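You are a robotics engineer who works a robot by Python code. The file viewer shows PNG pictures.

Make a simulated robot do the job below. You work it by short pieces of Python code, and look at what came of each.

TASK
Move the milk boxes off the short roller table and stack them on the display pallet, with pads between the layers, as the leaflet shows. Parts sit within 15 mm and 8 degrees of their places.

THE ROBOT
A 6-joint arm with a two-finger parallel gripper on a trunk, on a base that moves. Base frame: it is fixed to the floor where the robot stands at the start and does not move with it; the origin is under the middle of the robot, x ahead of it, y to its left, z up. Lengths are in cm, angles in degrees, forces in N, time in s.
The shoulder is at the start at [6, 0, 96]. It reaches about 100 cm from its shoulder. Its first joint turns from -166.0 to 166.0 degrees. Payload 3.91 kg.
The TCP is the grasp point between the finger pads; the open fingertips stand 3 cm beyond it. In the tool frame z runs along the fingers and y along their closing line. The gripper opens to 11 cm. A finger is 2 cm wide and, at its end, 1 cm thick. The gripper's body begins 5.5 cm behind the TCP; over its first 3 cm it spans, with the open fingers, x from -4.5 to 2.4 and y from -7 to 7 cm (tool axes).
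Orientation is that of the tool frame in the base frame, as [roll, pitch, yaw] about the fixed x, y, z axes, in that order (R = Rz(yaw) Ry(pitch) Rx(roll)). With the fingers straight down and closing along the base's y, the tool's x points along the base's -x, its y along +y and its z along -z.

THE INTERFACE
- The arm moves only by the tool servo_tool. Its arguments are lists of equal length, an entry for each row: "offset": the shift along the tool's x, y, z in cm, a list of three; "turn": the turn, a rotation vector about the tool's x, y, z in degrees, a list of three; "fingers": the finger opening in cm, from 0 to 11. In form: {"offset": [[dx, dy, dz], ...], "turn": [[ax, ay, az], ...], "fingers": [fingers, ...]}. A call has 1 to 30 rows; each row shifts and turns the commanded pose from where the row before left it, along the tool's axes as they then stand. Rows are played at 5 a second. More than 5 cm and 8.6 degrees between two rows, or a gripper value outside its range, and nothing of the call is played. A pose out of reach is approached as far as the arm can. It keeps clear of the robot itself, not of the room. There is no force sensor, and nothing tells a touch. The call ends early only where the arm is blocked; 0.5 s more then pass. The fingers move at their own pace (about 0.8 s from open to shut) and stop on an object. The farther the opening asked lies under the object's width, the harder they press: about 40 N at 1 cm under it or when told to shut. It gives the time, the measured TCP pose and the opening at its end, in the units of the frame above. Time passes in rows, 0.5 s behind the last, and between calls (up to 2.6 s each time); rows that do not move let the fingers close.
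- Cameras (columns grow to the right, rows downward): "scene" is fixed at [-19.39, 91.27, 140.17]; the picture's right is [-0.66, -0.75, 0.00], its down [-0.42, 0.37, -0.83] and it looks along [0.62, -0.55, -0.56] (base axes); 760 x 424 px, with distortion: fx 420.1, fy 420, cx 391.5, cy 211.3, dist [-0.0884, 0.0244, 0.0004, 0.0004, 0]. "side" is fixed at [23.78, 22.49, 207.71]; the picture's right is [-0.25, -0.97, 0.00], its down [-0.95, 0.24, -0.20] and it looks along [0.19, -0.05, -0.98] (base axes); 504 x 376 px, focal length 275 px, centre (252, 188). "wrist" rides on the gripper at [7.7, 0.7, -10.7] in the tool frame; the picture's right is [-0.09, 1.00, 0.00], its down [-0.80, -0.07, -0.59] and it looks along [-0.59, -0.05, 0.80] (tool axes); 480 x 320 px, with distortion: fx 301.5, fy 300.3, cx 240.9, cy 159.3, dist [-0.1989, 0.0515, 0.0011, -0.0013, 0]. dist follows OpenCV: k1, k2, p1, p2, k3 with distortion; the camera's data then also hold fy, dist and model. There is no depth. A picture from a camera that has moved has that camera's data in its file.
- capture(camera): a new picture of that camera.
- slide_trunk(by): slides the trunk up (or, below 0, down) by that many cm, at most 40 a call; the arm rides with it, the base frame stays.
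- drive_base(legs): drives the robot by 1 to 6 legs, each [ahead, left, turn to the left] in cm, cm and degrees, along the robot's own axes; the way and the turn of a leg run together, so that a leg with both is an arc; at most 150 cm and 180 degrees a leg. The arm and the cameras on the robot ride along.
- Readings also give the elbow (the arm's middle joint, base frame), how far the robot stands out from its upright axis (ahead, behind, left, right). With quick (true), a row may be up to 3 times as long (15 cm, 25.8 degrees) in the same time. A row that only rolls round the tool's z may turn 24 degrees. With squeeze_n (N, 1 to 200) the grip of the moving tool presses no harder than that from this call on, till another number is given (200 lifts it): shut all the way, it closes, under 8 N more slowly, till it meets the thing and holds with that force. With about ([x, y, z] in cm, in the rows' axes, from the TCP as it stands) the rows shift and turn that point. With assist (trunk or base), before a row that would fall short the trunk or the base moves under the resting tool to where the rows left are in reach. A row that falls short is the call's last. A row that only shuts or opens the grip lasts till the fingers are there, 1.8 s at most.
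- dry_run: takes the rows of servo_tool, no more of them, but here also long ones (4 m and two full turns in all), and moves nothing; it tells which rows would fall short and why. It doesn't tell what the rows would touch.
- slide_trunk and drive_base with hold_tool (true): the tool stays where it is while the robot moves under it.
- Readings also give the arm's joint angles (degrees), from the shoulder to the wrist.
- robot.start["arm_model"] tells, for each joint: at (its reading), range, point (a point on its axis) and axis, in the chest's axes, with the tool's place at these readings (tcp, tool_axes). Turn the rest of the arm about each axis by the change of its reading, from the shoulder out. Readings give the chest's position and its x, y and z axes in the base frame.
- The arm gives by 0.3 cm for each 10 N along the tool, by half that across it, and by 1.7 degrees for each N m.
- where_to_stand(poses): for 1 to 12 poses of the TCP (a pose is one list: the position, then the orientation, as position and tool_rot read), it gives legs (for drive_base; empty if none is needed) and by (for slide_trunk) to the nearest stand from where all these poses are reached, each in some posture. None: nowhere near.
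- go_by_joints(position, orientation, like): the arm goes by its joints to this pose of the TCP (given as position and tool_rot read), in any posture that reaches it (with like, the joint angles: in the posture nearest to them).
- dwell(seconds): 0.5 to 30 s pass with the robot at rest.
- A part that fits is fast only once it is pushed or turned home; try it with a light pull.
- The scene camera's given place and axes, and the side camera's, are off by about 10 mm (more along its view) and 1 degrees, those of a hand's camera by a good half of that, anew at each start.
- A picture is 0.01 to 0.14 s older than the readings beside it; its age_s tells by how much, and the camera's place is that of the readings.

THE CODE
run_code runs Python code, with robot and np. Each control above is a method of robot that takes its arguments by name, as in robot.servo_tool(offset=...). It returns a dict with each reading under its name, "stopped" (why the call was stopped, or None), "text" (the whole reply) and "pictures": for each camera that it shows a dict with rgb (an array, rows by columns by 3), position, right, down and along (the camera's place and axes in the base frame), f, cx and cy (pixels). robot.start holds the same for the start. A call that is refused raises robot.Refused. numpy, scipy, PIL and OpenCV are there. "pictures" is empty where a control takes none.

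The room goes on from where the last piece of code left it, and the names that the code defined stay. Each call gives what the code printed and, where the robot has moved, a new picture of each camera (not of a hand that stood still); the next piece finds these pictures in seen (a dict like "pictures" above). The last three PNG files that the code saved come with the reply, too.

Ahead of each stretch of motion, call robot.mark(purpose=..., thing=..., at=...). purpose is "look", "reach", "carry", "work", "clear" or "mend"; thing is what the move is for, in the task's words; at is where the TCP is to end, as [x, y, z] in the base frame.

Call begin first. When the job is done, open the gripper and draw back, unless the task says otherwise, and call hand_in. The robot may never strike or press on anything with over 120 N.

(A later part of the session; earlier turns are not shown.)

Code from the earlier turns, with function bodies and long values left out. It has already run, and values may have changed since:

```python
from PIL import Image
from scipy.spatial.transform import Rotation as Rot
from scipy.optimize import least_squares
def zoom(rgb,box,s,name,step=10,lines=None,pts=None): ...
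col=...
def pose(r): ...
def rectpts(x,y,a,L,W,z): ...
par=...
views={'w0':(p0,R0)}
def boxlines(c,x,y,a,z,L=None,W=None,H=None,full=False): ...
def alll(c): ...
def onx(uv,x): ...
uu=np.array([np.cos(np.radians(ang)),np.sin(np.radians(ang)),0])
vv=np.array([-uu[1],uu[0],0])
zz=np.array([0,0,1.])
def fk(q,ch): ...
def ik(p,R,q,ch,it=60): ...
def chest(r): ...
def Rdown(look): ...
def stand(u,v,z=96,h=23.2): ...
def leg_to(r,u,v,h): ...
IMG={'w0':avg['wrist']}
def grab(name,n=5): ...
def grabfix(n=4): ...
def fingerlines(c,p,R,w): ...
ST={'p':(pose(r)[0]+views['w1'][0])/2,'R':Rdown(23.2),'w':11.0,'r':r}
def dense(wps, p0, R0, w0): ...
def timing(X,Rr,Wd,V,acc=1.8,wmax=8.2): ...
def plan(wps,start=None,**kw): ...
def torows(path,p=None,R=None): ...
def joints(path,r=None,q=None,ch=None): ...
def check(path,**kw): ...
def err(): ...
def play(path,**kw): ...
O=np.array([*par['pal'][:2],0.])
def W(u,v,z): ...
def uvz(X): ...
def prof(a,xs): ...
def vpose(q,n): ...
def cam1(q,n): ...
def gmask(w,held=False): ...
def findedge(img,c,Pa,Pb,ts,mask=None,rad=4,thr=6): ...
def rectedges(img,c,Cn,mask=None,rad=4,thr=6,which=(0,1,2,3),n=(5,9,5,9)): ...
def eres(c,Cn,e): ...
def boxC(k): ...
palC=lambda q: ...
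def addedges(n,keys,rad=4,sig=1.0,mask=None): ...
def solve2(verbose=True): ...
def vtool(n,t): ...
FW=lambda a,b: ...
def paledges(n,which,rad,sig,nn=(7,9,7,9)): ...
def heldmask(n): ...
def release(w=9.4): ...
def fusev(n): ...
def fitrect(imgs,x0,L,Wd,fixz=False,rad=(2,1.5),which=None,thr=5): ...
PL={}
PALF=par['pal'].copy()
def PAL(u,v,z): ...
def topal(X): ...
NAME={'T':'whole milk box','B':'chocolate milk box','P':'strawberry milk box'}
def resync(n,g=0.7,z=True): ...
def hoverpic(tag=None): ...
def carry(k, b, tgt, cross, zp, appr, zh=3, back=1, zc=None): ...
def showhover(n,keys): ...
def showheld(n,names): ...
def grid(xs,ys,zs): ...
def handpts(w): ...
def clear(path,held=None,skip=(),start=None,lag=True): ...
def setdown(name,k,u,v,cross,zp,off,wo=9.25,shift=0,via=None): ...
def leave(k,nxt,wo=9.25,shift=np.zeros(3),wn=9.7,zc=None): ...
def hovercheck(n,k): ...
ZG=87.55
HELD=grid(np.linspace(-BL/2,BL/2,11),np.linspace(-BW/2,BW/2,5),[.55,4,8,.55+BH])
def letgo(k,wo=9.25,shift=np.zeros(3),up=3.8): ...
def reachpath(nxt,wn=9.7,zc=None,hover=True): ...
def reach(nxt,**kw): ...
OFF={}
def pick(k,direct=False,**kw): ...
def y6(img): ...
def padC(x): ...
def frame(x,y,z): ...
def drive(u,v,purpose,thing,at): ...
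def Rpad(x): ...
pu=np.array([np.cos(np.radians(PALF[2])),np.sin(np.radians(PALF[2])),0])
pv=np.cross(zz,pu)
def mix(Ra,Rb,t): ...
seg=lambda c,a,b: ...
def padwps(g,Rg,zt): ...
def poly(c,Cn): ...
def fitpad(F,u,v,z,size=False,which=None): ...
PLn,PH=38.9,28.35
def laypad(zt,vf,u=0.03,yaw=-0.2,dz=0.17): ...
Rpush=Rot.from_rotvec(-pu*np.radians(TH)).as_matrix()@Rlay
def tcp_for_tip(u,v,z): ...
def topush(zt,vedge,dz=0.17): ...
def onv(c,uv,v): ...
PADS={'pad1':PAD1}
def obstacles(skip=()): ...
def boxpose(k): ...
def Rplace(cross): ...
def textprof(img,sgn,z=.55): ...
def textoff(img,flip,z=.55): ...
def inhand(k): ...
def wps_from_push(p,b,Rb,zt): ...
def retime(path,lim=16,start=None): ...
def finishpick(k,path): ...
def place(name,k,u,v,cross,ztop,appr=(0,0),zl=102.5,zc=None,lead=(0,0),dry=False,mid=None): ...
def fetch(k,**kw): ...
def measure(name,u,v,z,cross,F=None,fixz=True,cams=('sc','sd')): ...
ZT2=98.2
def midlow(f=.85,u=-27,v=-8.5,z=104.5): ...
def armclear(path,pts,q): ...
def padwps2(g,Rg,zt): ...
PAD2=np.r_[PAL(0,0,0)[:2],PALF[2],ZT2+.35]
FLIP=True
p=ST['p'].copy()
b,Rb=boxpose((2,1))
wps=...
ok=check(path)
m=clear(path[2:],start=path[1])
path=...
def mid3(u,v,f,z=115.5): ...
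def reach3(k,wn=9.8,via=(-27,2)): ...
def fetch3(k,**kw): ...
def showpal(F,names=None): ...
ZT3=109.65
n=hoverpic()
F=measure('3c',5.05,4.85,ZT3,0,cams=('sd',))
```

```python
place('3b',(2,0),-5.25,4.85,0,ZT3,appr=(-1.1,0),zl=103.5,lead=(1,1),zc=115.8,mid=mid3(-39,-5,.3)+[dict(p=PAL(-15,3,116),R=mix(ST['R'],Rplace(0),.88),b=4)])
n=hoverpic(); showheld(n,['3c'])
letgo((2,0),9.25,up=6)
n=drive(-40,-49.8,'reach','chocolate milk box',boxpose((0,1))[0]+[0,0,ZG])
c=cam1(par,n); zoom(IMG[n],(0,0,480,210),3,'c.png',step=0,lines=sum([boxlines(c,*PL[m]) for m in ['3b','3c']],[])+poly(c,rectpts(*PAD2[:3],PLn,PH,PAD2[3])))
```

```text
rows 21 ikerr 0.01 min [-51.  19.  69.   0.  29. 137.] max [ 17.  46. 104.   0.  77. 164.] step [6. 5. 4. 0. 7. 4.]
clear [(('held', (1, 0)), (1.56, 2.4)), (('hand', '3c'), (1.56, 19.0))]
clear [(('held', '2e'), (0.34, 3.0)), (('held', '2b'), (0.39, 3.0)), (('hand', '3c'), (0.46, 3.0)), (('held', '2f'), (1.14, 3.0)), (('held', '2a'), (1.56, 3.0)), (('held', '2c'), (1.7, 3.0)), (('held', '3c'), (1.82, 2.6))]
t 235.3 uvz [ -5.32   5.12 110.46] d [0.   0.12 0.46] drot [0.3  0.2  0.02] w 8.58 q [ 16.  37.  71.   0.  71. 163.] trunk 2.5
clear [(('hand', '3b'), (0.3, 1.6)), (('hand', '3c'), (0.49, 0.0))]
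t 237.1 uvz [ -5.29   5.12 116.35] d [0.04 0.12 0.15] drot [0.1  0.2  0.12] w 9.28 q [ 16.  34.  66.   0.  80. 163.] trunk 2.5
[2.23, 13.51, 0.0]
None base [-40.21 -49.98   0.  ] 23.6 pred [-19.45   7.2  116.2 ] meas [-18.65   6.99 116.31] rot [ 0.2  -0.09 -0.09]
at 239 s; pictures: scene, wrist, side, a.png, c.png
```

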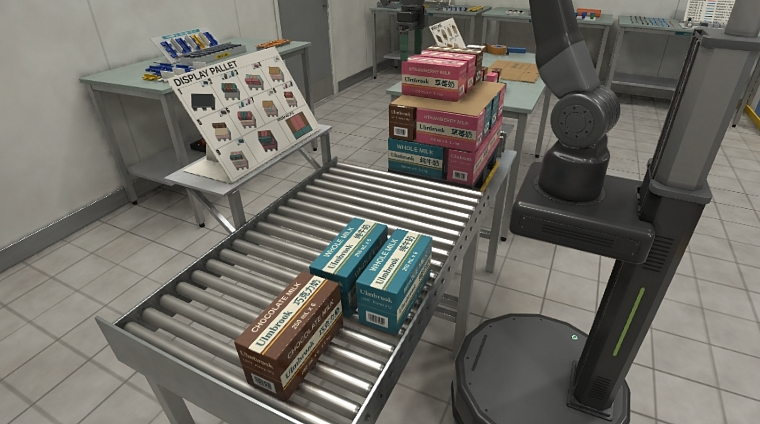

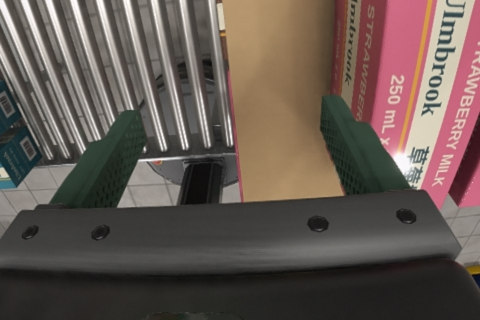

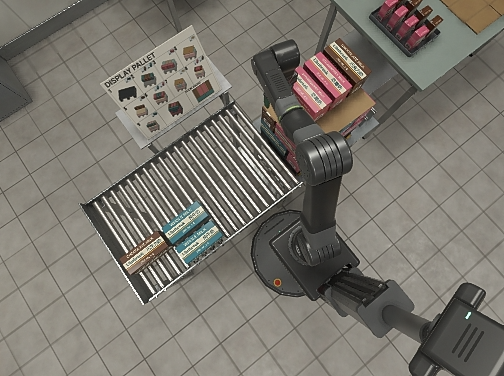

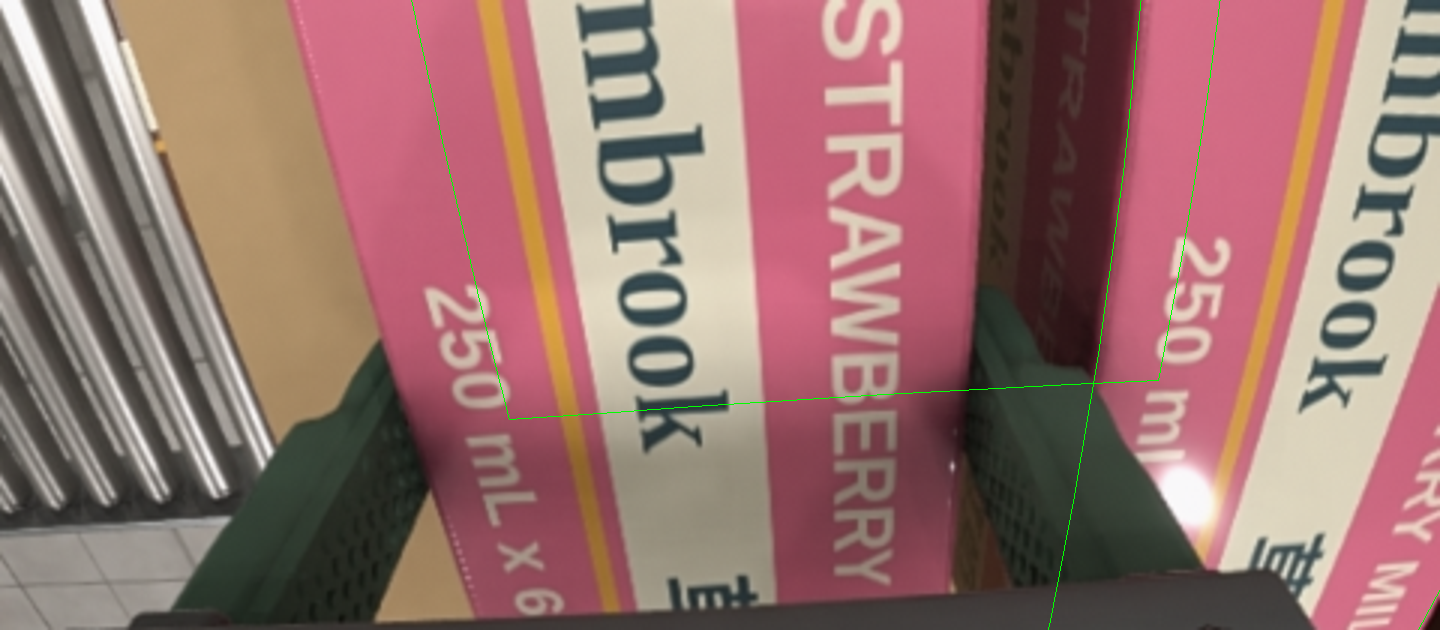

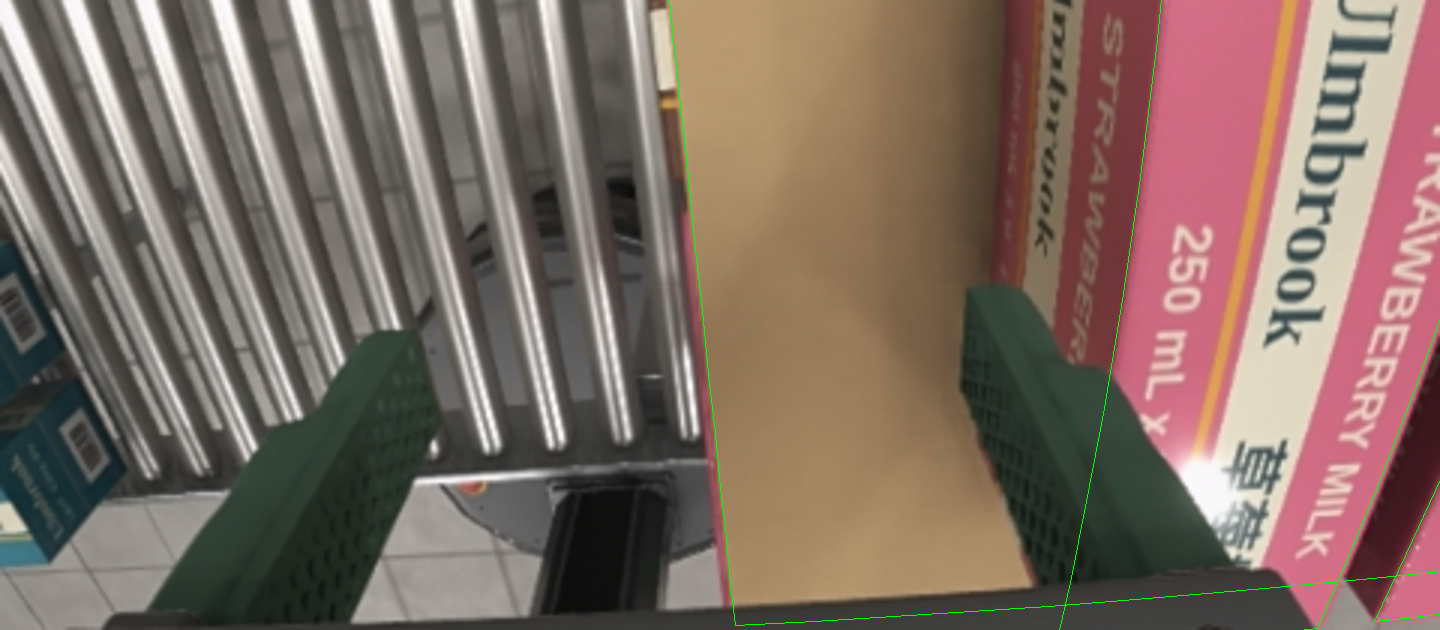

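```python
print(uvz(pose(ST['r'])[0]).round(2),uvz(views[n][0]).round(2))
ST['p']=views[n][0]-[0,0,.08]; ST['R']=Rot.from_euler('z',-0.09,degrees=True).as_matrix()@ST['R']
F=measure('3b',-5.25,4.85,ZT3,0)
k=(0,1); b,Rb=boxpose(k); p=ST['p']
wps=[dict(p=PAL(-40,5,113),R=mix(ST['R'],Rb,.3),w=10.2,b=12),dict(p=b+[0,0,99]+2*uu,R=Rb,w=10.2,b=4.5),dict(p=b+[0,0,92.3],v=3.2)]
path=retime(plan(wps)); assert check(path) and clear(path)>0.5
robot.mark(purpose='reach',thing='chocolate milk box',at=(b+[0,0,ZG]).tolist())
r=play(path); n=hoverpic(); showhover(n,[k]); hovercheck(n,k)
```

```text
[-18.67   6.9  116.32] [-18.65   6.99 116.31]
3b uv [-5.17  4.91] yaw 0.1 z 109.75 [('sc', 38, 0.09), ('sd', 38, 0.06)]
rows 21 ikerr 0.01 min [-61.  28.  45.  -0.  62. 149.] max [ 15.  67.  85.   0.  79. 163.] step [6. 5. 7. 0. 2. 3.]
clear []
t 244.2 uvz [-97.69  -3.96  92.54] d [-0.14  0.52  0.24] drot [ 0.4   0.11 -0.36] w 10.21 q [-61.  68.  44.  -0.  68. 150.] trunk 2.5
hover: box dv -0.19 dyaw 0.17 n 30 res 0.53 pose err [-0.1   0.49  0.21]
at 244 s; pictures: scene, wrist, side, a.png
```

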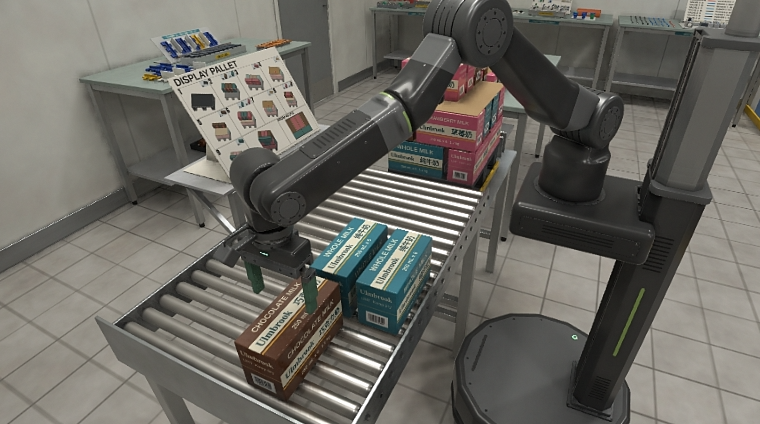

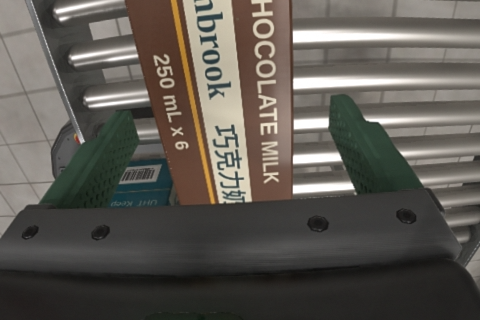

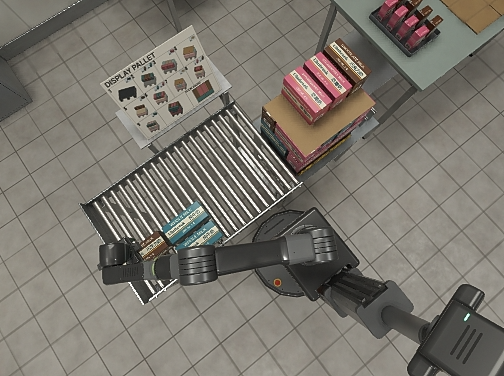

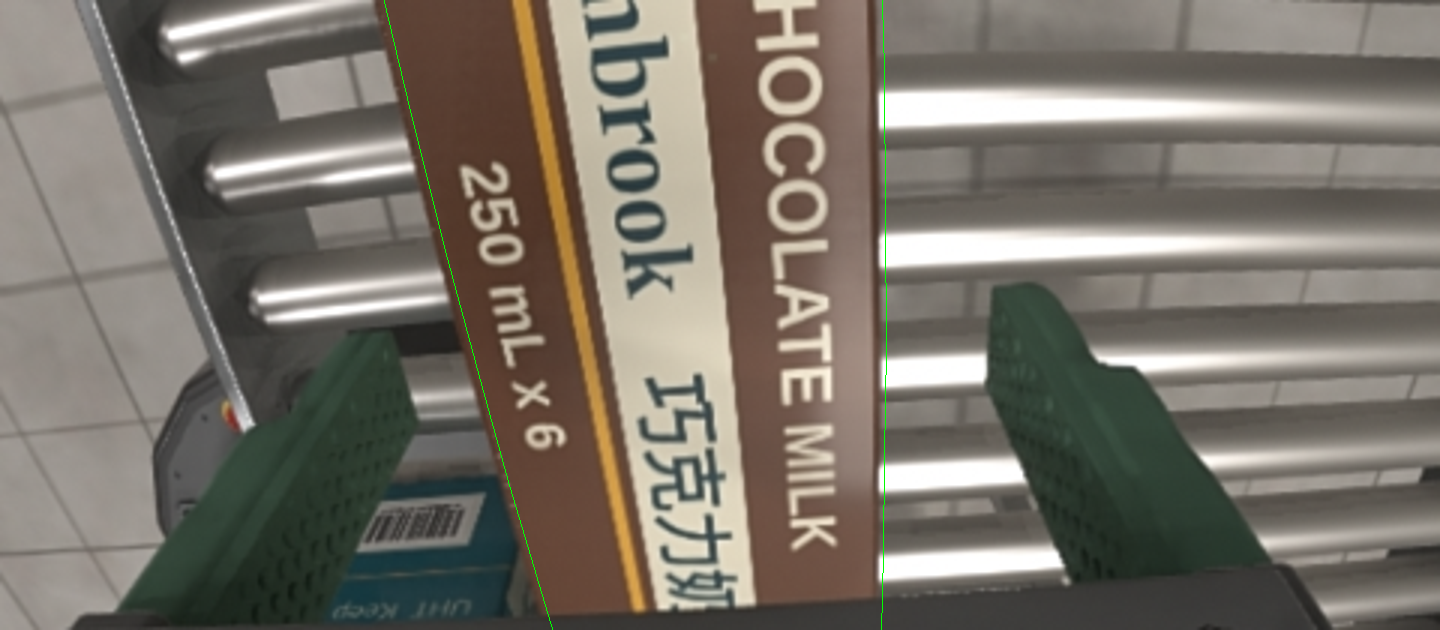

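```python
ST['p']=ST['p']+0.55*vv-0.12*uu+0.08*zz; ST['R']=Rot.from_euler('z',-0.43,degrees=True).as_matrix()@ST['R']
finishpick(k,plan([dict(p=b+[0,0,91],R=Rb,v=2),dict(p=b+[0,0,ZG],v=2.3)])); OFF[k]+=0.1
R=Rplace(0); tgt=PAL(-15.5,4.85,0)-R[:,0]*OFF[k]; b0=ST['p'].copy(); b0[2]=0
main=[dict(p=b0+[0,0,98.5],v=4),dict(p=b0+[0,0,103.5]+2*uu,b=4.5),dict(p=PAL(-45,2,115),R=mix(ST['R'],R,.55),b=10),dict(p=PAL(-24,4.8,116),R=mix(ST['R'],R,.95),b=4),dict(p=tgt-1.3*uu+[0,0,115.5],R=R,b=1.5),dict(p=tgt-1.1*uu+[0,0,114],v=2.5)]
path=retime(plan(main)); assert check(path) and clear(path,HELD)>1.0 and len(path)<=30
robot.mark(purpose='carry',thing='chocolate milk box',at=(tgt+[0,0,ZT3+.35]).tolist())
r=play(path); n=hoverpic(); showheld(n,['3b'])
def relcheck(n,m,edges):
    c=cam1(par,n); x=PL[m]; e=rectedges(IMG[n],c,rectpts(*x[:3],*par['dim'][:2],x[3]),heldmask(n),10,thr=3,which=edges,n=(15,31,15,31))
    f=lambda y:np.r_[eres(c,rectpts(*(x[:2]+y[0]*uu[:2]+y[1]*vv[:2]),x[2],*par['dim'][:2],x[3]),e),y*.5]
    s=least_squares(f,[0,0],loss='soft_l1'); print('neighbour seen shifted by',s.x.round(2),len(e[0]),'view-cmd',uvz(O+views[n][0]-ST['p']).round(2)); return s.x
relcheck(n,'3b',(3,))
```

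```text
t 246.1 uvz [-97.66  -4.74  87.69] d [-0.11 -0.26  0.14] drot [0.3  0.21 0.13] w 8.57 q [-61.  71.  45.  -0.  64. 150.] trunk 2.5
in hand: off -0.38 score 0.95 (reading -0.10)
rows 24 ikerr 0.01 min [-61.  23.  44.  -0.  64. 149.] max [ 19.  70.  86.   0.  77. 163.] step [6. 5. 7. 0. 4. 3.]
clear [(('held', (1, 1)), (1.05, 4.0)), (('hand', '3b'), (2.31, 24.0))]
t 252.1 uvz [-16.68   4.84 114.04] d [-0.01  0.18  0.04] drot [0.1  0.3  0.02] w 8.57 q [ 19.  34.  71.   0.  75. 161.] trunk 2.5
neighbour seen shifted by [-0.06  0.  ] 9 view-cmd [ 0.04  0.25 -0.04]
at 252 s; pictures: scene, wrist, side, a.png
```

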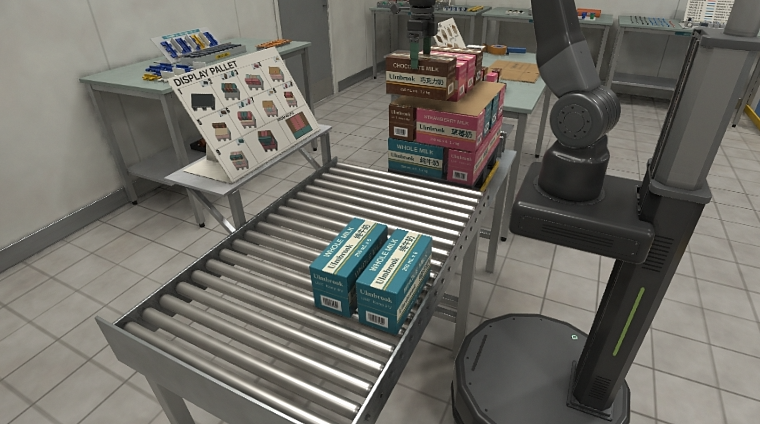

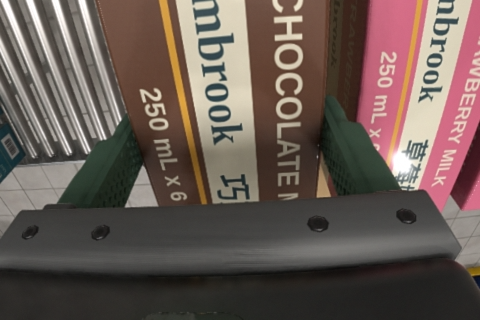

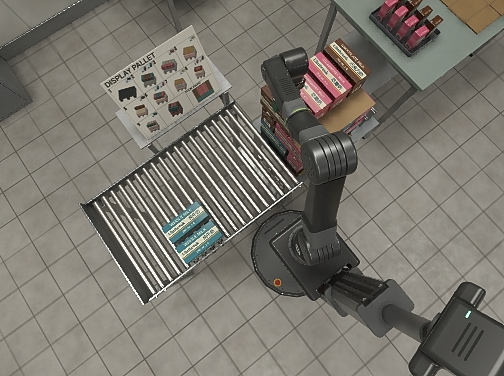

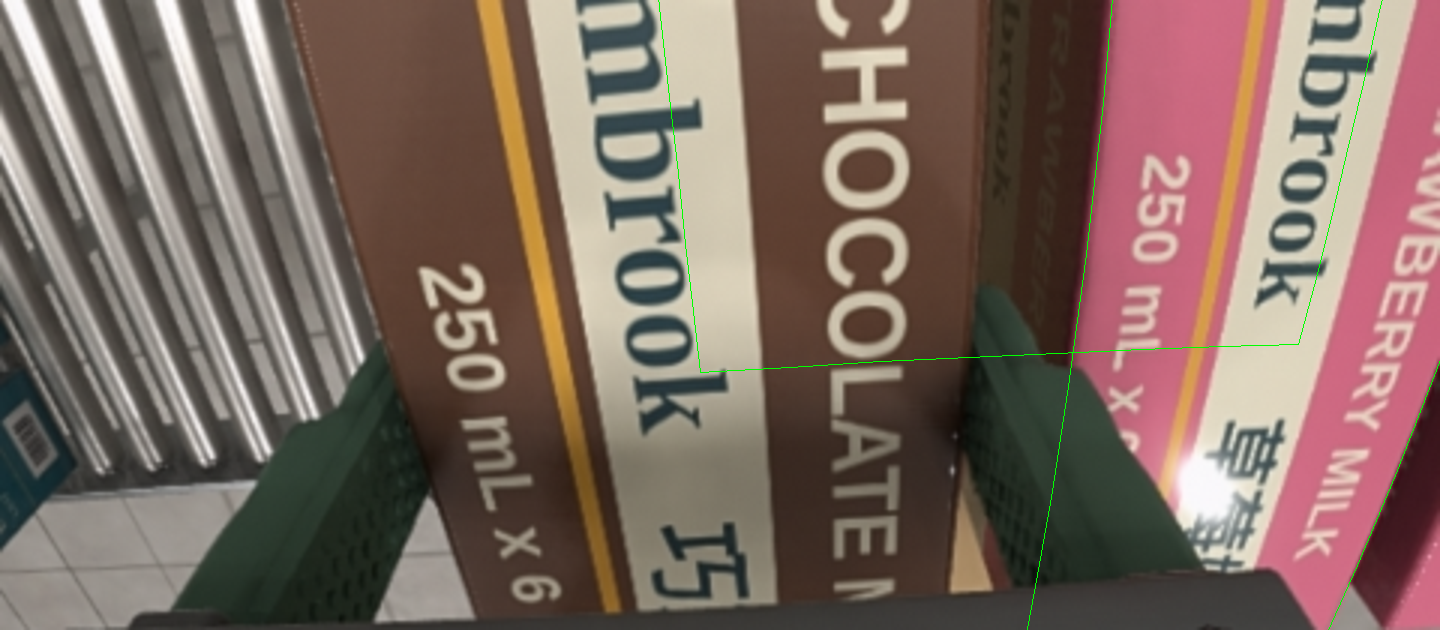

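```python
ST['p']=ST['p']+0.15*vv+0.05*uu; ST['R']=Rot.from_euler('z',0.12,degrees=True).as_matrix()@ST['R']
zp=ZT3+.38; path=plan([dict(p=tgt+[0,0,zp+1],R=R,v=2.2),dict(p=tgt+[0,0,zp],v=1.2)]); assert clear(path,HELD,skip=tuple(PADS))>0.15
r=play(path); PL['3a']=np.r_[PAL(-15.5,4.85,0)[:2],PALF[2]+90,ZT3]
letgo(k,9.25)
k=(1,1); b,Rb=boxpose(k); wps=reach3(k,wn=9.75,via=(-40,2))[:-1]
path=retime(plan(wps)); assert check(path) and clear(path)>0.5
robot.mark(purpose='reach',thing='whole milk box',at=(b+[0,0,ZG]).tolist())
r=play(path); n=hoverpic(); showhover(n,[k,(1,0)]); hx=hovercheck(n,k)
F=grabfix()
for m,u in zip('abcd',(-15.5,-5.2,5.2,15.5)): measure('3'+m,u,4.9,ZT3,0,F,cams=('sd',))
showpal(F,['3a','3b','3c','3d'])
```

```text
clear [(('hand', '3b'), (0.28, 4.0)), (('held', '2e'), (0.33, 4.0)), (('held', '2a'), (0.38, 4.0)), (('held', '3b'), (1.66, 3.6)), (('held', '2b'), (1.93, 4.0))]
t 253.2 uvz [-15.85   4.61 110.46] d [-0.28 -0.06  0.43] drot [ 0.   -0.1   0.12] w 8.57 q [ 20.  36.  73.  -0.  70. 160.] trunk 2.5
clear [(('hand', '3a'), (0.3, 1.6)), (('hand', '3b'), (0.38, 1.8))]
t 255.5 uvz [-15.65   4.64 113.9 ] d [-0.07 -0.03 -0.13] drot [-0.1  -0.    0.12] w 9.27 q [ 20.  34.  70.  -0.  75. 160.] trunk 2.5
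rows 20 ikerr 0.01 min [-50.  23.  71.  -0.  47. 133.] max [ 19.  51.  92.   0.  76. 163.] step [6. 4. 3. 0. 3. 5.]
clear [(('hand', '3a'), (1.47, 0.0)), (('hand', '3b'), (1.48, 0.0)), (('hand', (1, 0)), (2.48, 20.0)), (('hand', (1, 1)), (2.49, 20.0))]
t 260.5 uvz [-76.24  -4.56  92.42] d [ 0.02 -0.23  0.12] drot [0.1  0.1  0.19] w 9.69 q [-50.  50.  83.  -0.  47. 137.] trunk 2.5
hover: box dv -0.16 dyaw 0.10 n 27 res 0.87 pose err [-0.06 -0.27  0.06]
3a uv [-15.59   4.85] yaw 0.3 z 109.65 [('sd', 40, 0.11)]
3b uv [-5.17  4.88] yaw 0.3 z 109.65 [('sd', 40, 0.09)]
3c uv [5.21 4.88] yaw -0.1 z 109.65 [('sd', 40, 0.1)]
3d uv [15.54  4.91] yaw 0.3 z 109.65 [('sd', 33, 0.09)]
at 261 s; pictures: scene, wrist, side, a.png, b.png
```

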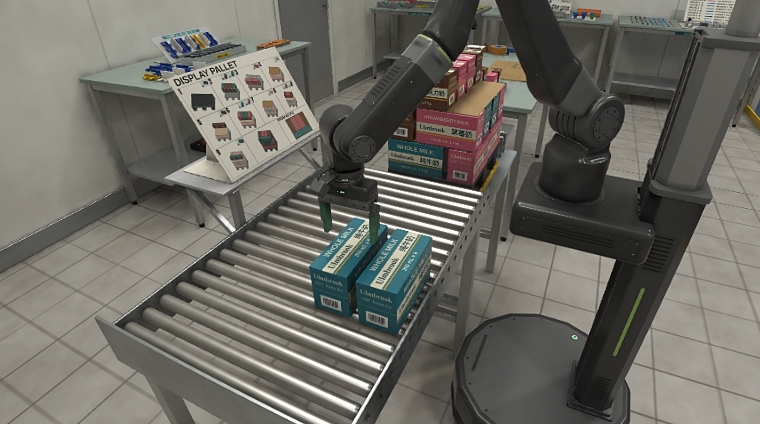

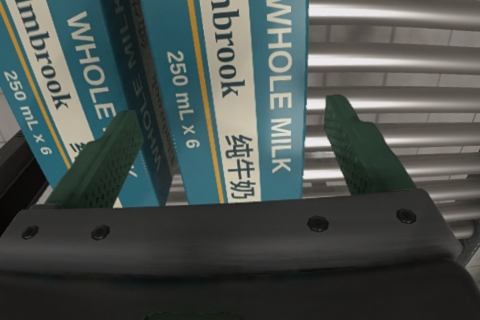

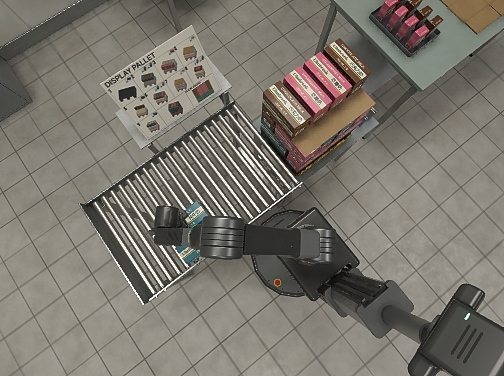

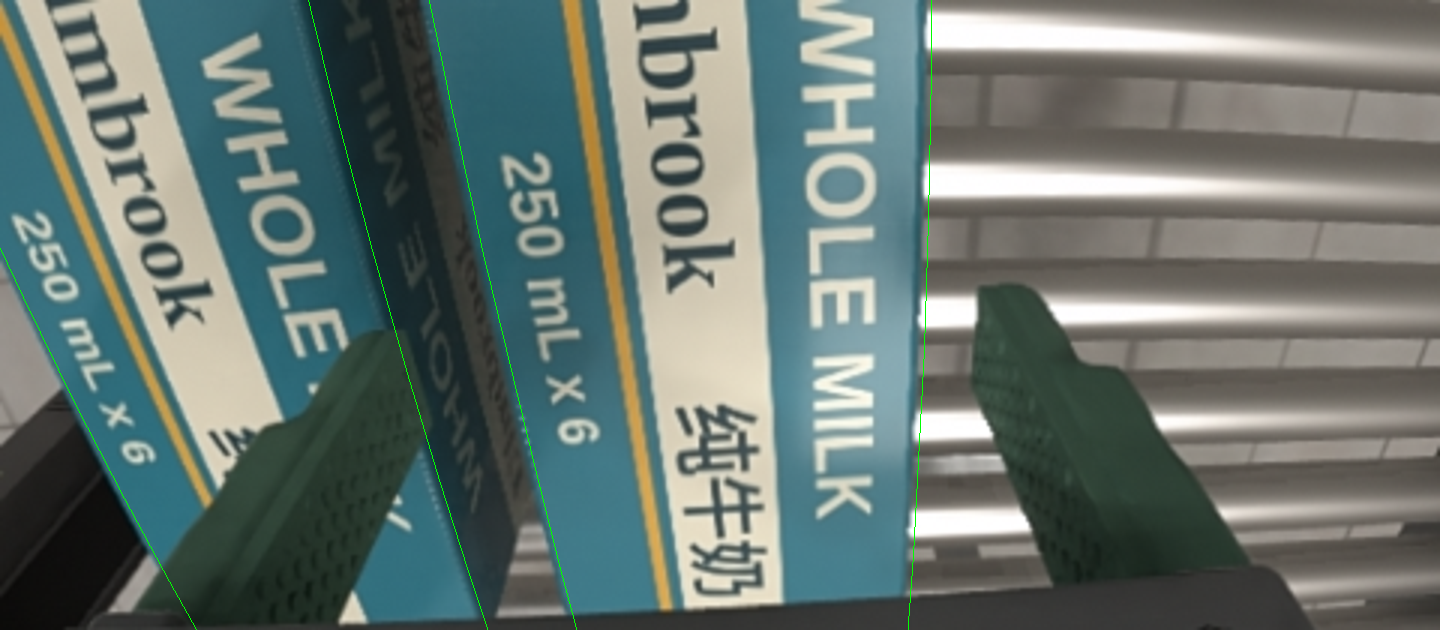

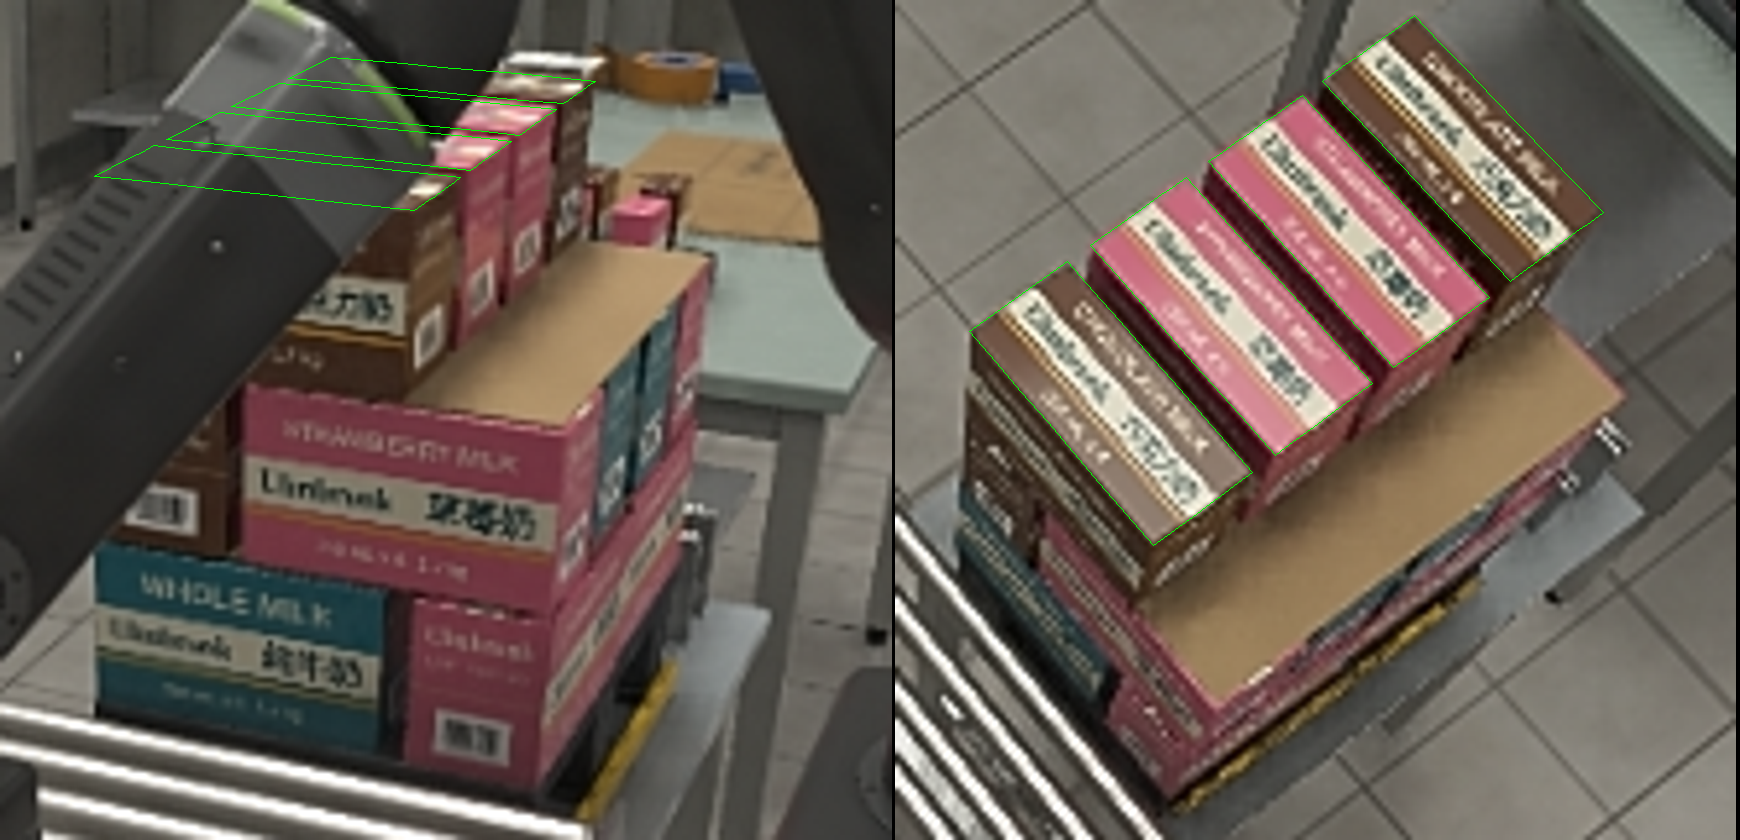

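```python
finishpick(k,plan([dict(p=b+[0,0,ZG],R=Rb,v=2.5)])); OFF[k]+=0.1
def place_front(name,k,u,v,appr):
    R=Rplace(1); zp=ZT3+.38; tgt=PAL(u,v,0)-R[:,0]*OFF[k]; h=tgt+appr[0]*uu+appr[1]*vv; b0=ST['p'].copy(); b0[2]=0
    main=[dict(p=b0+[0,0,98.5],v=4),dict(p=b0+[0,0,103.5]+2*uu,b=4.5),dict(p=PAL(-42,-13,115.3),R=R,b=9),dict(p=h+[0,0,115.5]-2.5*uu-0.5*vv,b=2),dict(p=h+[0,0,113.8],v=2.5)]
    path=retime(plan(main)); assert check(path) and clear(path,HELD)>0.9 and len(path)<=30
    robot.mark(purpose='carry',thing='whole milk box',at=(tgt+[0,0,zp]).tolist())
    play(path); return tgt,R,zp
tgt,R,zp=place_front('3f',k,10.1,-10.7,(0,-0.9))
n=hoverpic(); showheld(n,['3c','3d']); relcheck(n,'3d',(0,3)); relcheck(n,'3c',(0,1))
```

```text
t 262.3 uvz [-76.33  -4.46  87.42] d [-0.08 -0.14 -0.13] drot [0.   0.   0.19] w 8.6 q [-50.  56.  82.   0.  42. 137.] trunk 2.5
in hand: off -0.40 score 0.95 (reading -0.07)
rows 25 ikerr 0.00 min [-49.   4.  59.   0.  43.  38.] max [ 52.  54. 107.   0.  80. 137.] step [9. 5. 7. 0. 5. 9.]
clear [(('hand', (1, 0)), (0.75, 0.0)), (('hand', '3c'), (1.83, 25.0)), (('held', (1, 0)), (1.85, 3.8)), (('hand', '3d'), (1.91, 25.0)), (('held', '3c'), (2.32, 25.0)), (('held', '3d'), (2.34, 25.0)), (('held', '3b'), (2.44, 24.6))]
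Traceback (most recent call last):
  File "code62", line 9, in <module>
    tgt,R,zp=place_front('3f',k,10.1,-10.7,(0,-0.9))
             ~~~~~~~~~~~^^^^^^^^^^^^^^^^^^^^^^^^^^^^
  File "code62", line 6, in place_front
    path=retime(plan(main)); assert check(path) and clear(path,HELD)>0.9 and len(path)<=30
                                    ^^^^^^^^^^^^^^^^^^^^^^^^^^^^^^^^^^^^^^^^^^^^^^^^^^^^^^
AssertionError
at 262 s; pictures: scene, wrist, side
```

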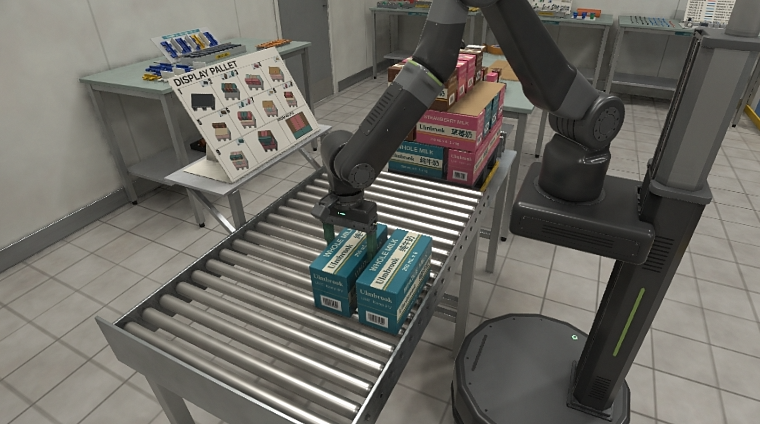

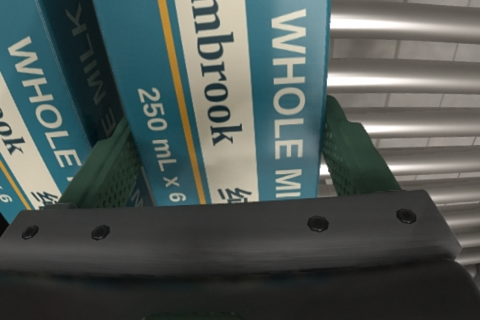

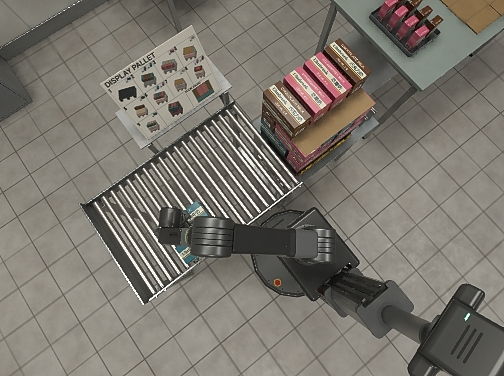

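```python
def place_front(name,k,u,v,appr):
    R=Rplace(1); zp=ZT3+.38; tgt=PAL(u,v,0)-R[:,0]*OFF[k]; h=tgt+appr[0]*uu+appr[1]*vv; b0=ST['p'].copy(); b0[2]=0
    main=[dict(p=b0+[0,0,98.5],v=4),dict(p=b0+[0,0,103.5]+2*uu,b=4.5),dict(p=PAL(-42,-13,115.3),R=R,b=9),dict(p=h+[0,0,115.5]-2.5*uu-0.5*vv,b=2),dict(p=h+[0,0,113.8],v=2.5)]
    path=retime(plan(main)); assert check(path) and clear(path,HELD)>0.6 and len(path)<=30
    robot.mark(purpose='carry',thing='whole milk box',at=(tgt+[0,0,zp]).tolist())
    play(path); return tgt,R,zp
tgt,R,zp=place_front('3f',k,10.1,-10.7,(0,-0.9))
n=hoverpic(); showheld(n,['3c','3d']); relcheck(n,'3d',(0,3)); relcheck(n,'3c',(0,1))
```

```text
rows 25 ikerr 0.00 min [-49.   4.  59.   0.  43.  38.] max [ 52.  54. 107.   0.  80. 137.] step [9. 5. 7. 0. 5. 9.]
clear [(('hand', (1, 0)), (0.75, 0.0)), (('hand', '3c'), (1.83, 25.0)), (('held', (1, 0)), (1.85, 3.8)), (('hand', '3d'), (1.91, 25.0)), (('held', '3c'), (2.32, 25.0)), (('held', '3d'), (2.34, 25.0)), (('held', '3b'), (2.44, 24.6))]
t 268.4 uvz [  9.86 -11.83 113.61] d [-0.06 -0.01 -0.19] drot [ 0.3   0.2  -0.08] w 8.6 q [51. 41. 60.  0. 79. 38.] trunk 2.5
neighbour seen shifted by [0.23 0.01] 12 view-cmd [-0.01 -0.03 -0.28]
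neighbour seen shifted by [0.1  0.15] 21 view-cmd [-0.01 -0.03 -0.28]
at 268 s; pictures: scene, wrist, side, a.png
```

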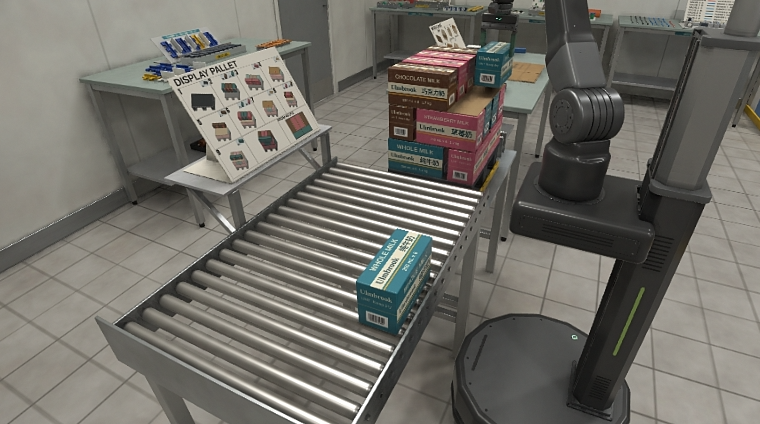

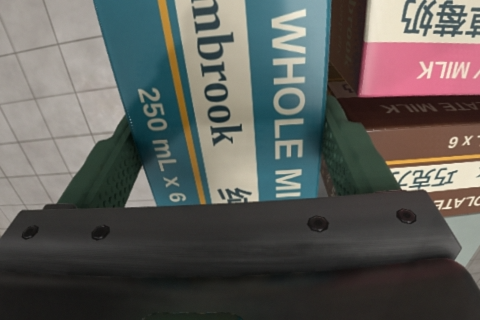

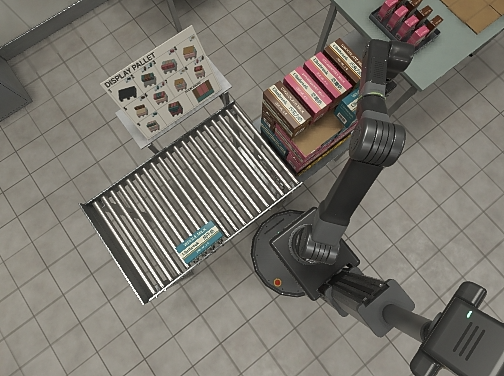

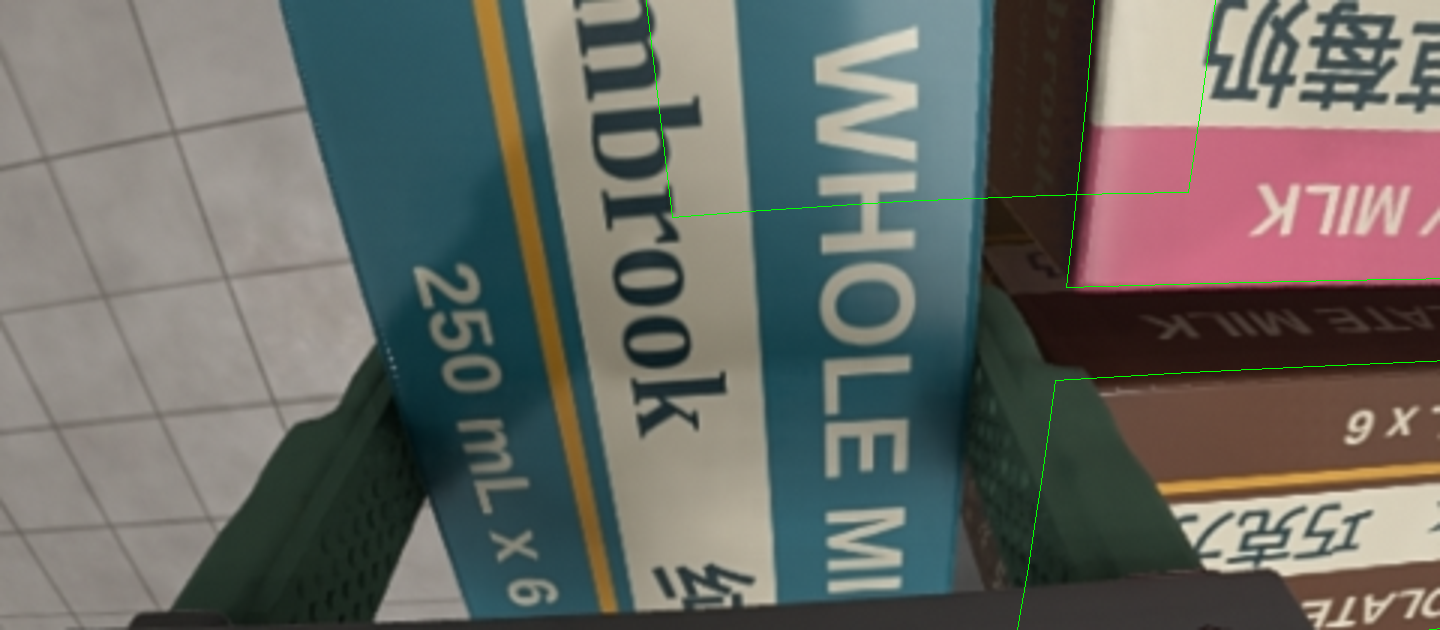

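```python
tgt=tgt+0.08*pv
path=plan([dict(p=tgt+[0,0,zp+1]-0.1*pv,R=R,v=2.2),dict(p=tgt+[0,0,zp],v=1.2)]); assert clear(path,HELD,skip=tuple(PADS))>0.15
r=play(path); PL['3f']=np.r_[PAL(10.1,-10.62,0)[:2],PALF[2],ZT3]
letgo(k,9.05)
k=(1,0); fetch3(k,wn=10.1,via=(-32,-12))
F=measure('3f',10.1,-10.62,ZT3,1,cams=('sd',))
for m,u in zip('abcd',(-15.5,-5.2,5.2,15.5)): measure('3'+m,u,4.9,ZT3,0,F,cams=('sd',))
showpal(F,['3a','3b','3c','3d','3f'])
```

```text
clear [(('held', '2d'), (0.21, 4.0)), (('held', '2c'), (0.27, 4.0)), (('hand', '3c'), (0.28, 4.0)), (('hand', '3d'), (0.47, 4.0)), (('held', '2b'), (0.7, 4.0)), (('held', '3c'), (1.33, 4.0)), (('held', '3d'), (1.35, 4.0)), (('held', '3b'), (1.59, 4.0))]
t 269.4 uvz [  9.8  -10.71 110.3 ] d [-0.12  0.14  0.27] drot [0.1  0.1  0.02] w 8.6 q [50. 43. 62.  0. 75. 40.] trunk 2.5
clear [(('hand', '3c'), (0.12, 1.8)), (('hand', '3f'), (0.2, 1.6)), (('hand', '3d'), (0.4, 0.0))]
t 271.3 uvz [  9.87 -10.82 113.7 ] d [-0.05  0.02 -0.33] drot [0.1  0.2  0.02] w 9.08 q [50. 41. 58.  0. 80. 40.] trunk 2.5
rows 25 ikerr 0.01 min [-60.   7.  60.  -0.  33.  40.] max [ 50.  51. 113.   0.  80. 148.] step [8. 5. 7. 0. 3. 8.]
clear [(('hand', (1, 0)), (0.72, 23.4)), (('hand', '3c'), (1.47, 0.0)), (('hand', '3f'), (1.48, 0.0)), (('hand', '3d'), (1.58, 0.0)), (('hand', '3a'), (2.09, 7.8))]
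t 277.5 uvz [-76.3  -15.21  87.58] d [-0.1  -0.22  0.03] drot [0.3  0.11 0.13] w 8.57 q [-60.  51.  96.  -0.  33. 148.] trunk 2.5
in hand: off -0.48 score 0.95 (reading -0.08)
3f uv [  9.92 -10.44] yaw -0.1 z 109.65 [('sd', 40, 0.15)]
3a uv [-15.58   4.84] yaw 0.3 z 109.65 [('sd', 40, 0.11)]
3b uv [-5.16  4.84] yaw 0.3 z 109.65 [('sd', 40, 0.1)]
3c uv [5.22 4.99] yaw 0.1 z 109.65 [('sd', 40, 0.1)]
3d uv [15.54  4.92] yaw 0.3 z 109.65 [('sd', 33, 0.09)]
at 277 s; pictures: scene, wrist, side, b.png
```

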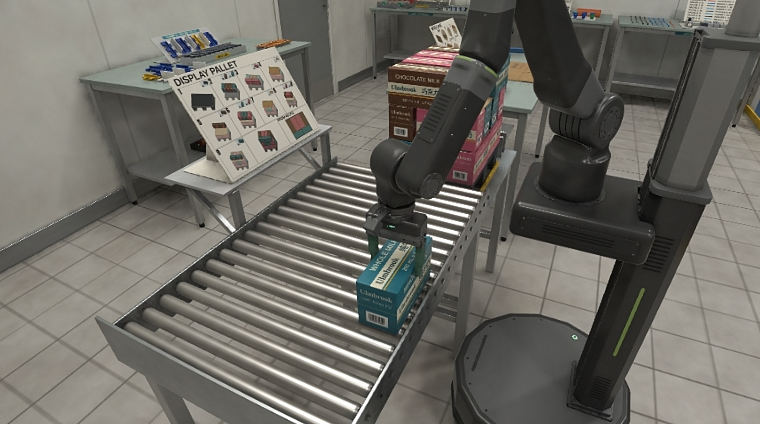

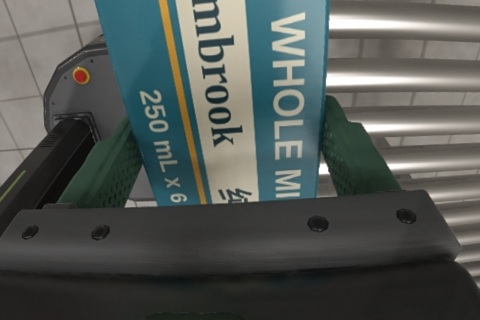

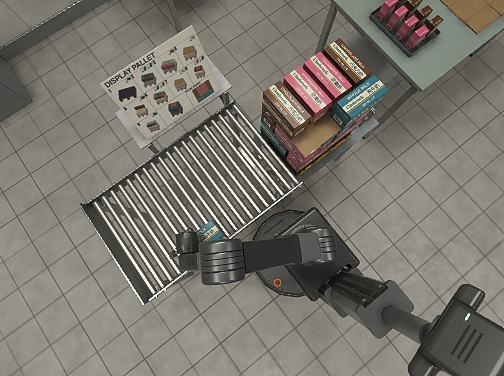

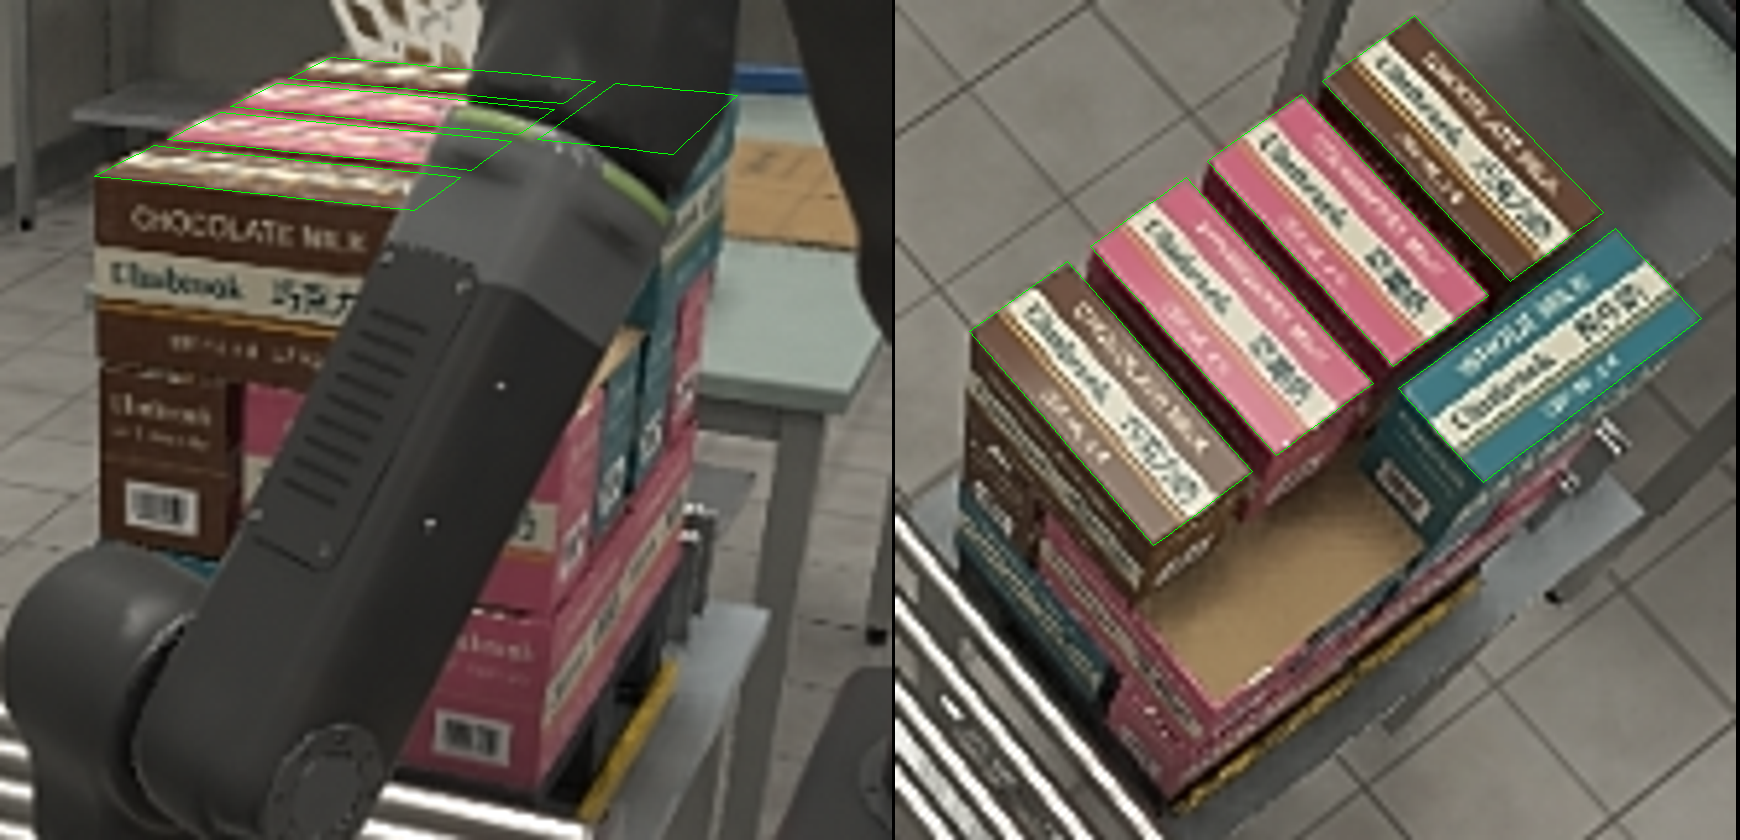

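```python
tgt,R,zp=place_front('3e',k,-10.2,-10.82,(-1.1,-0.9))
n=hoverpic(); showheld(n,['3a','3b']); relcheck(n,'3a',(0,1)); relcheck(n,'3b',(0,3))
path=plan([dict(p=tgt+[0,0,zp+1]-0.1*pv-0.1*pu,R=R,v=2.2),dict(p=tgt+[0,0,zp],v=1.2)]); assert clear(path,HELD,skip=tuple(PADS))>0.15
r=play(path); PL['3e']=np.r_[PAL(-10.2,-10.75,0)[:2],PALF[2],ZT3]
n=hoverpic(); zoom(IMG[n],(0,0,480,210),3,'c.png',step=0)
```

```text
rows 20 ikerr 0.00 min [-59.   4.  91.  -0.  34.  56.] max [ 34.  49. 109.   0.  70. 148.] step [9. 6. 4. 0. 5. 9.]
clear [(('hand', '3a'), (1.9, 20.0)), (('held', '3f'), (1.93, 20.0)), (('hand', '3b'), (2.27, 20.0)), (('held', '3a'), (2.38, 20.0)), (('held', '3b'), (2.39, 20.0))]
t 282.0 uvz [-11.64 -12.28 113.56] d [-0.1  -0.2  -0.24] drot [0.4  0.3  0.22] w 8.57 q [33. 20. 91.  0. 68. 56.] trunk 2.5
neighbour seen shifted by [0.01 0.05] 21 view-cmd [-0.15 -0.1  -0.22]
neighbour seen shifted by [ 0.04 -0.01] 11 view-cmd [-0.15 -0.1  -0.22]
clear [(('hand', '3b'), (0.28, 4.0)), (('hand', '3a'), (0.28, 4.0)), (('held', '2b'), (0.37, 4.0)), (('held', '2a'), (0.38, 4.0)), (('held', '3f'), (0.71, 4.0)), (('held', '2c'), (1.45, 4.0)), (('held', '3b'), (1.48, 4.0)), (('held', '3a'), (1.48, 4.0)), (('held', '3c'), (2.26, 4.0))]
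t 283.1 uvz [-10.52 -11.43 110.39] d [-0.07 -0.25  0.36] drot [0.1  0.3  0.22] w 8.57 q [34. 24. 92.  0. 64. 56.] trunk 2.5
at 283 s; pictures: scene, wrist, side, a.png, c.png
```

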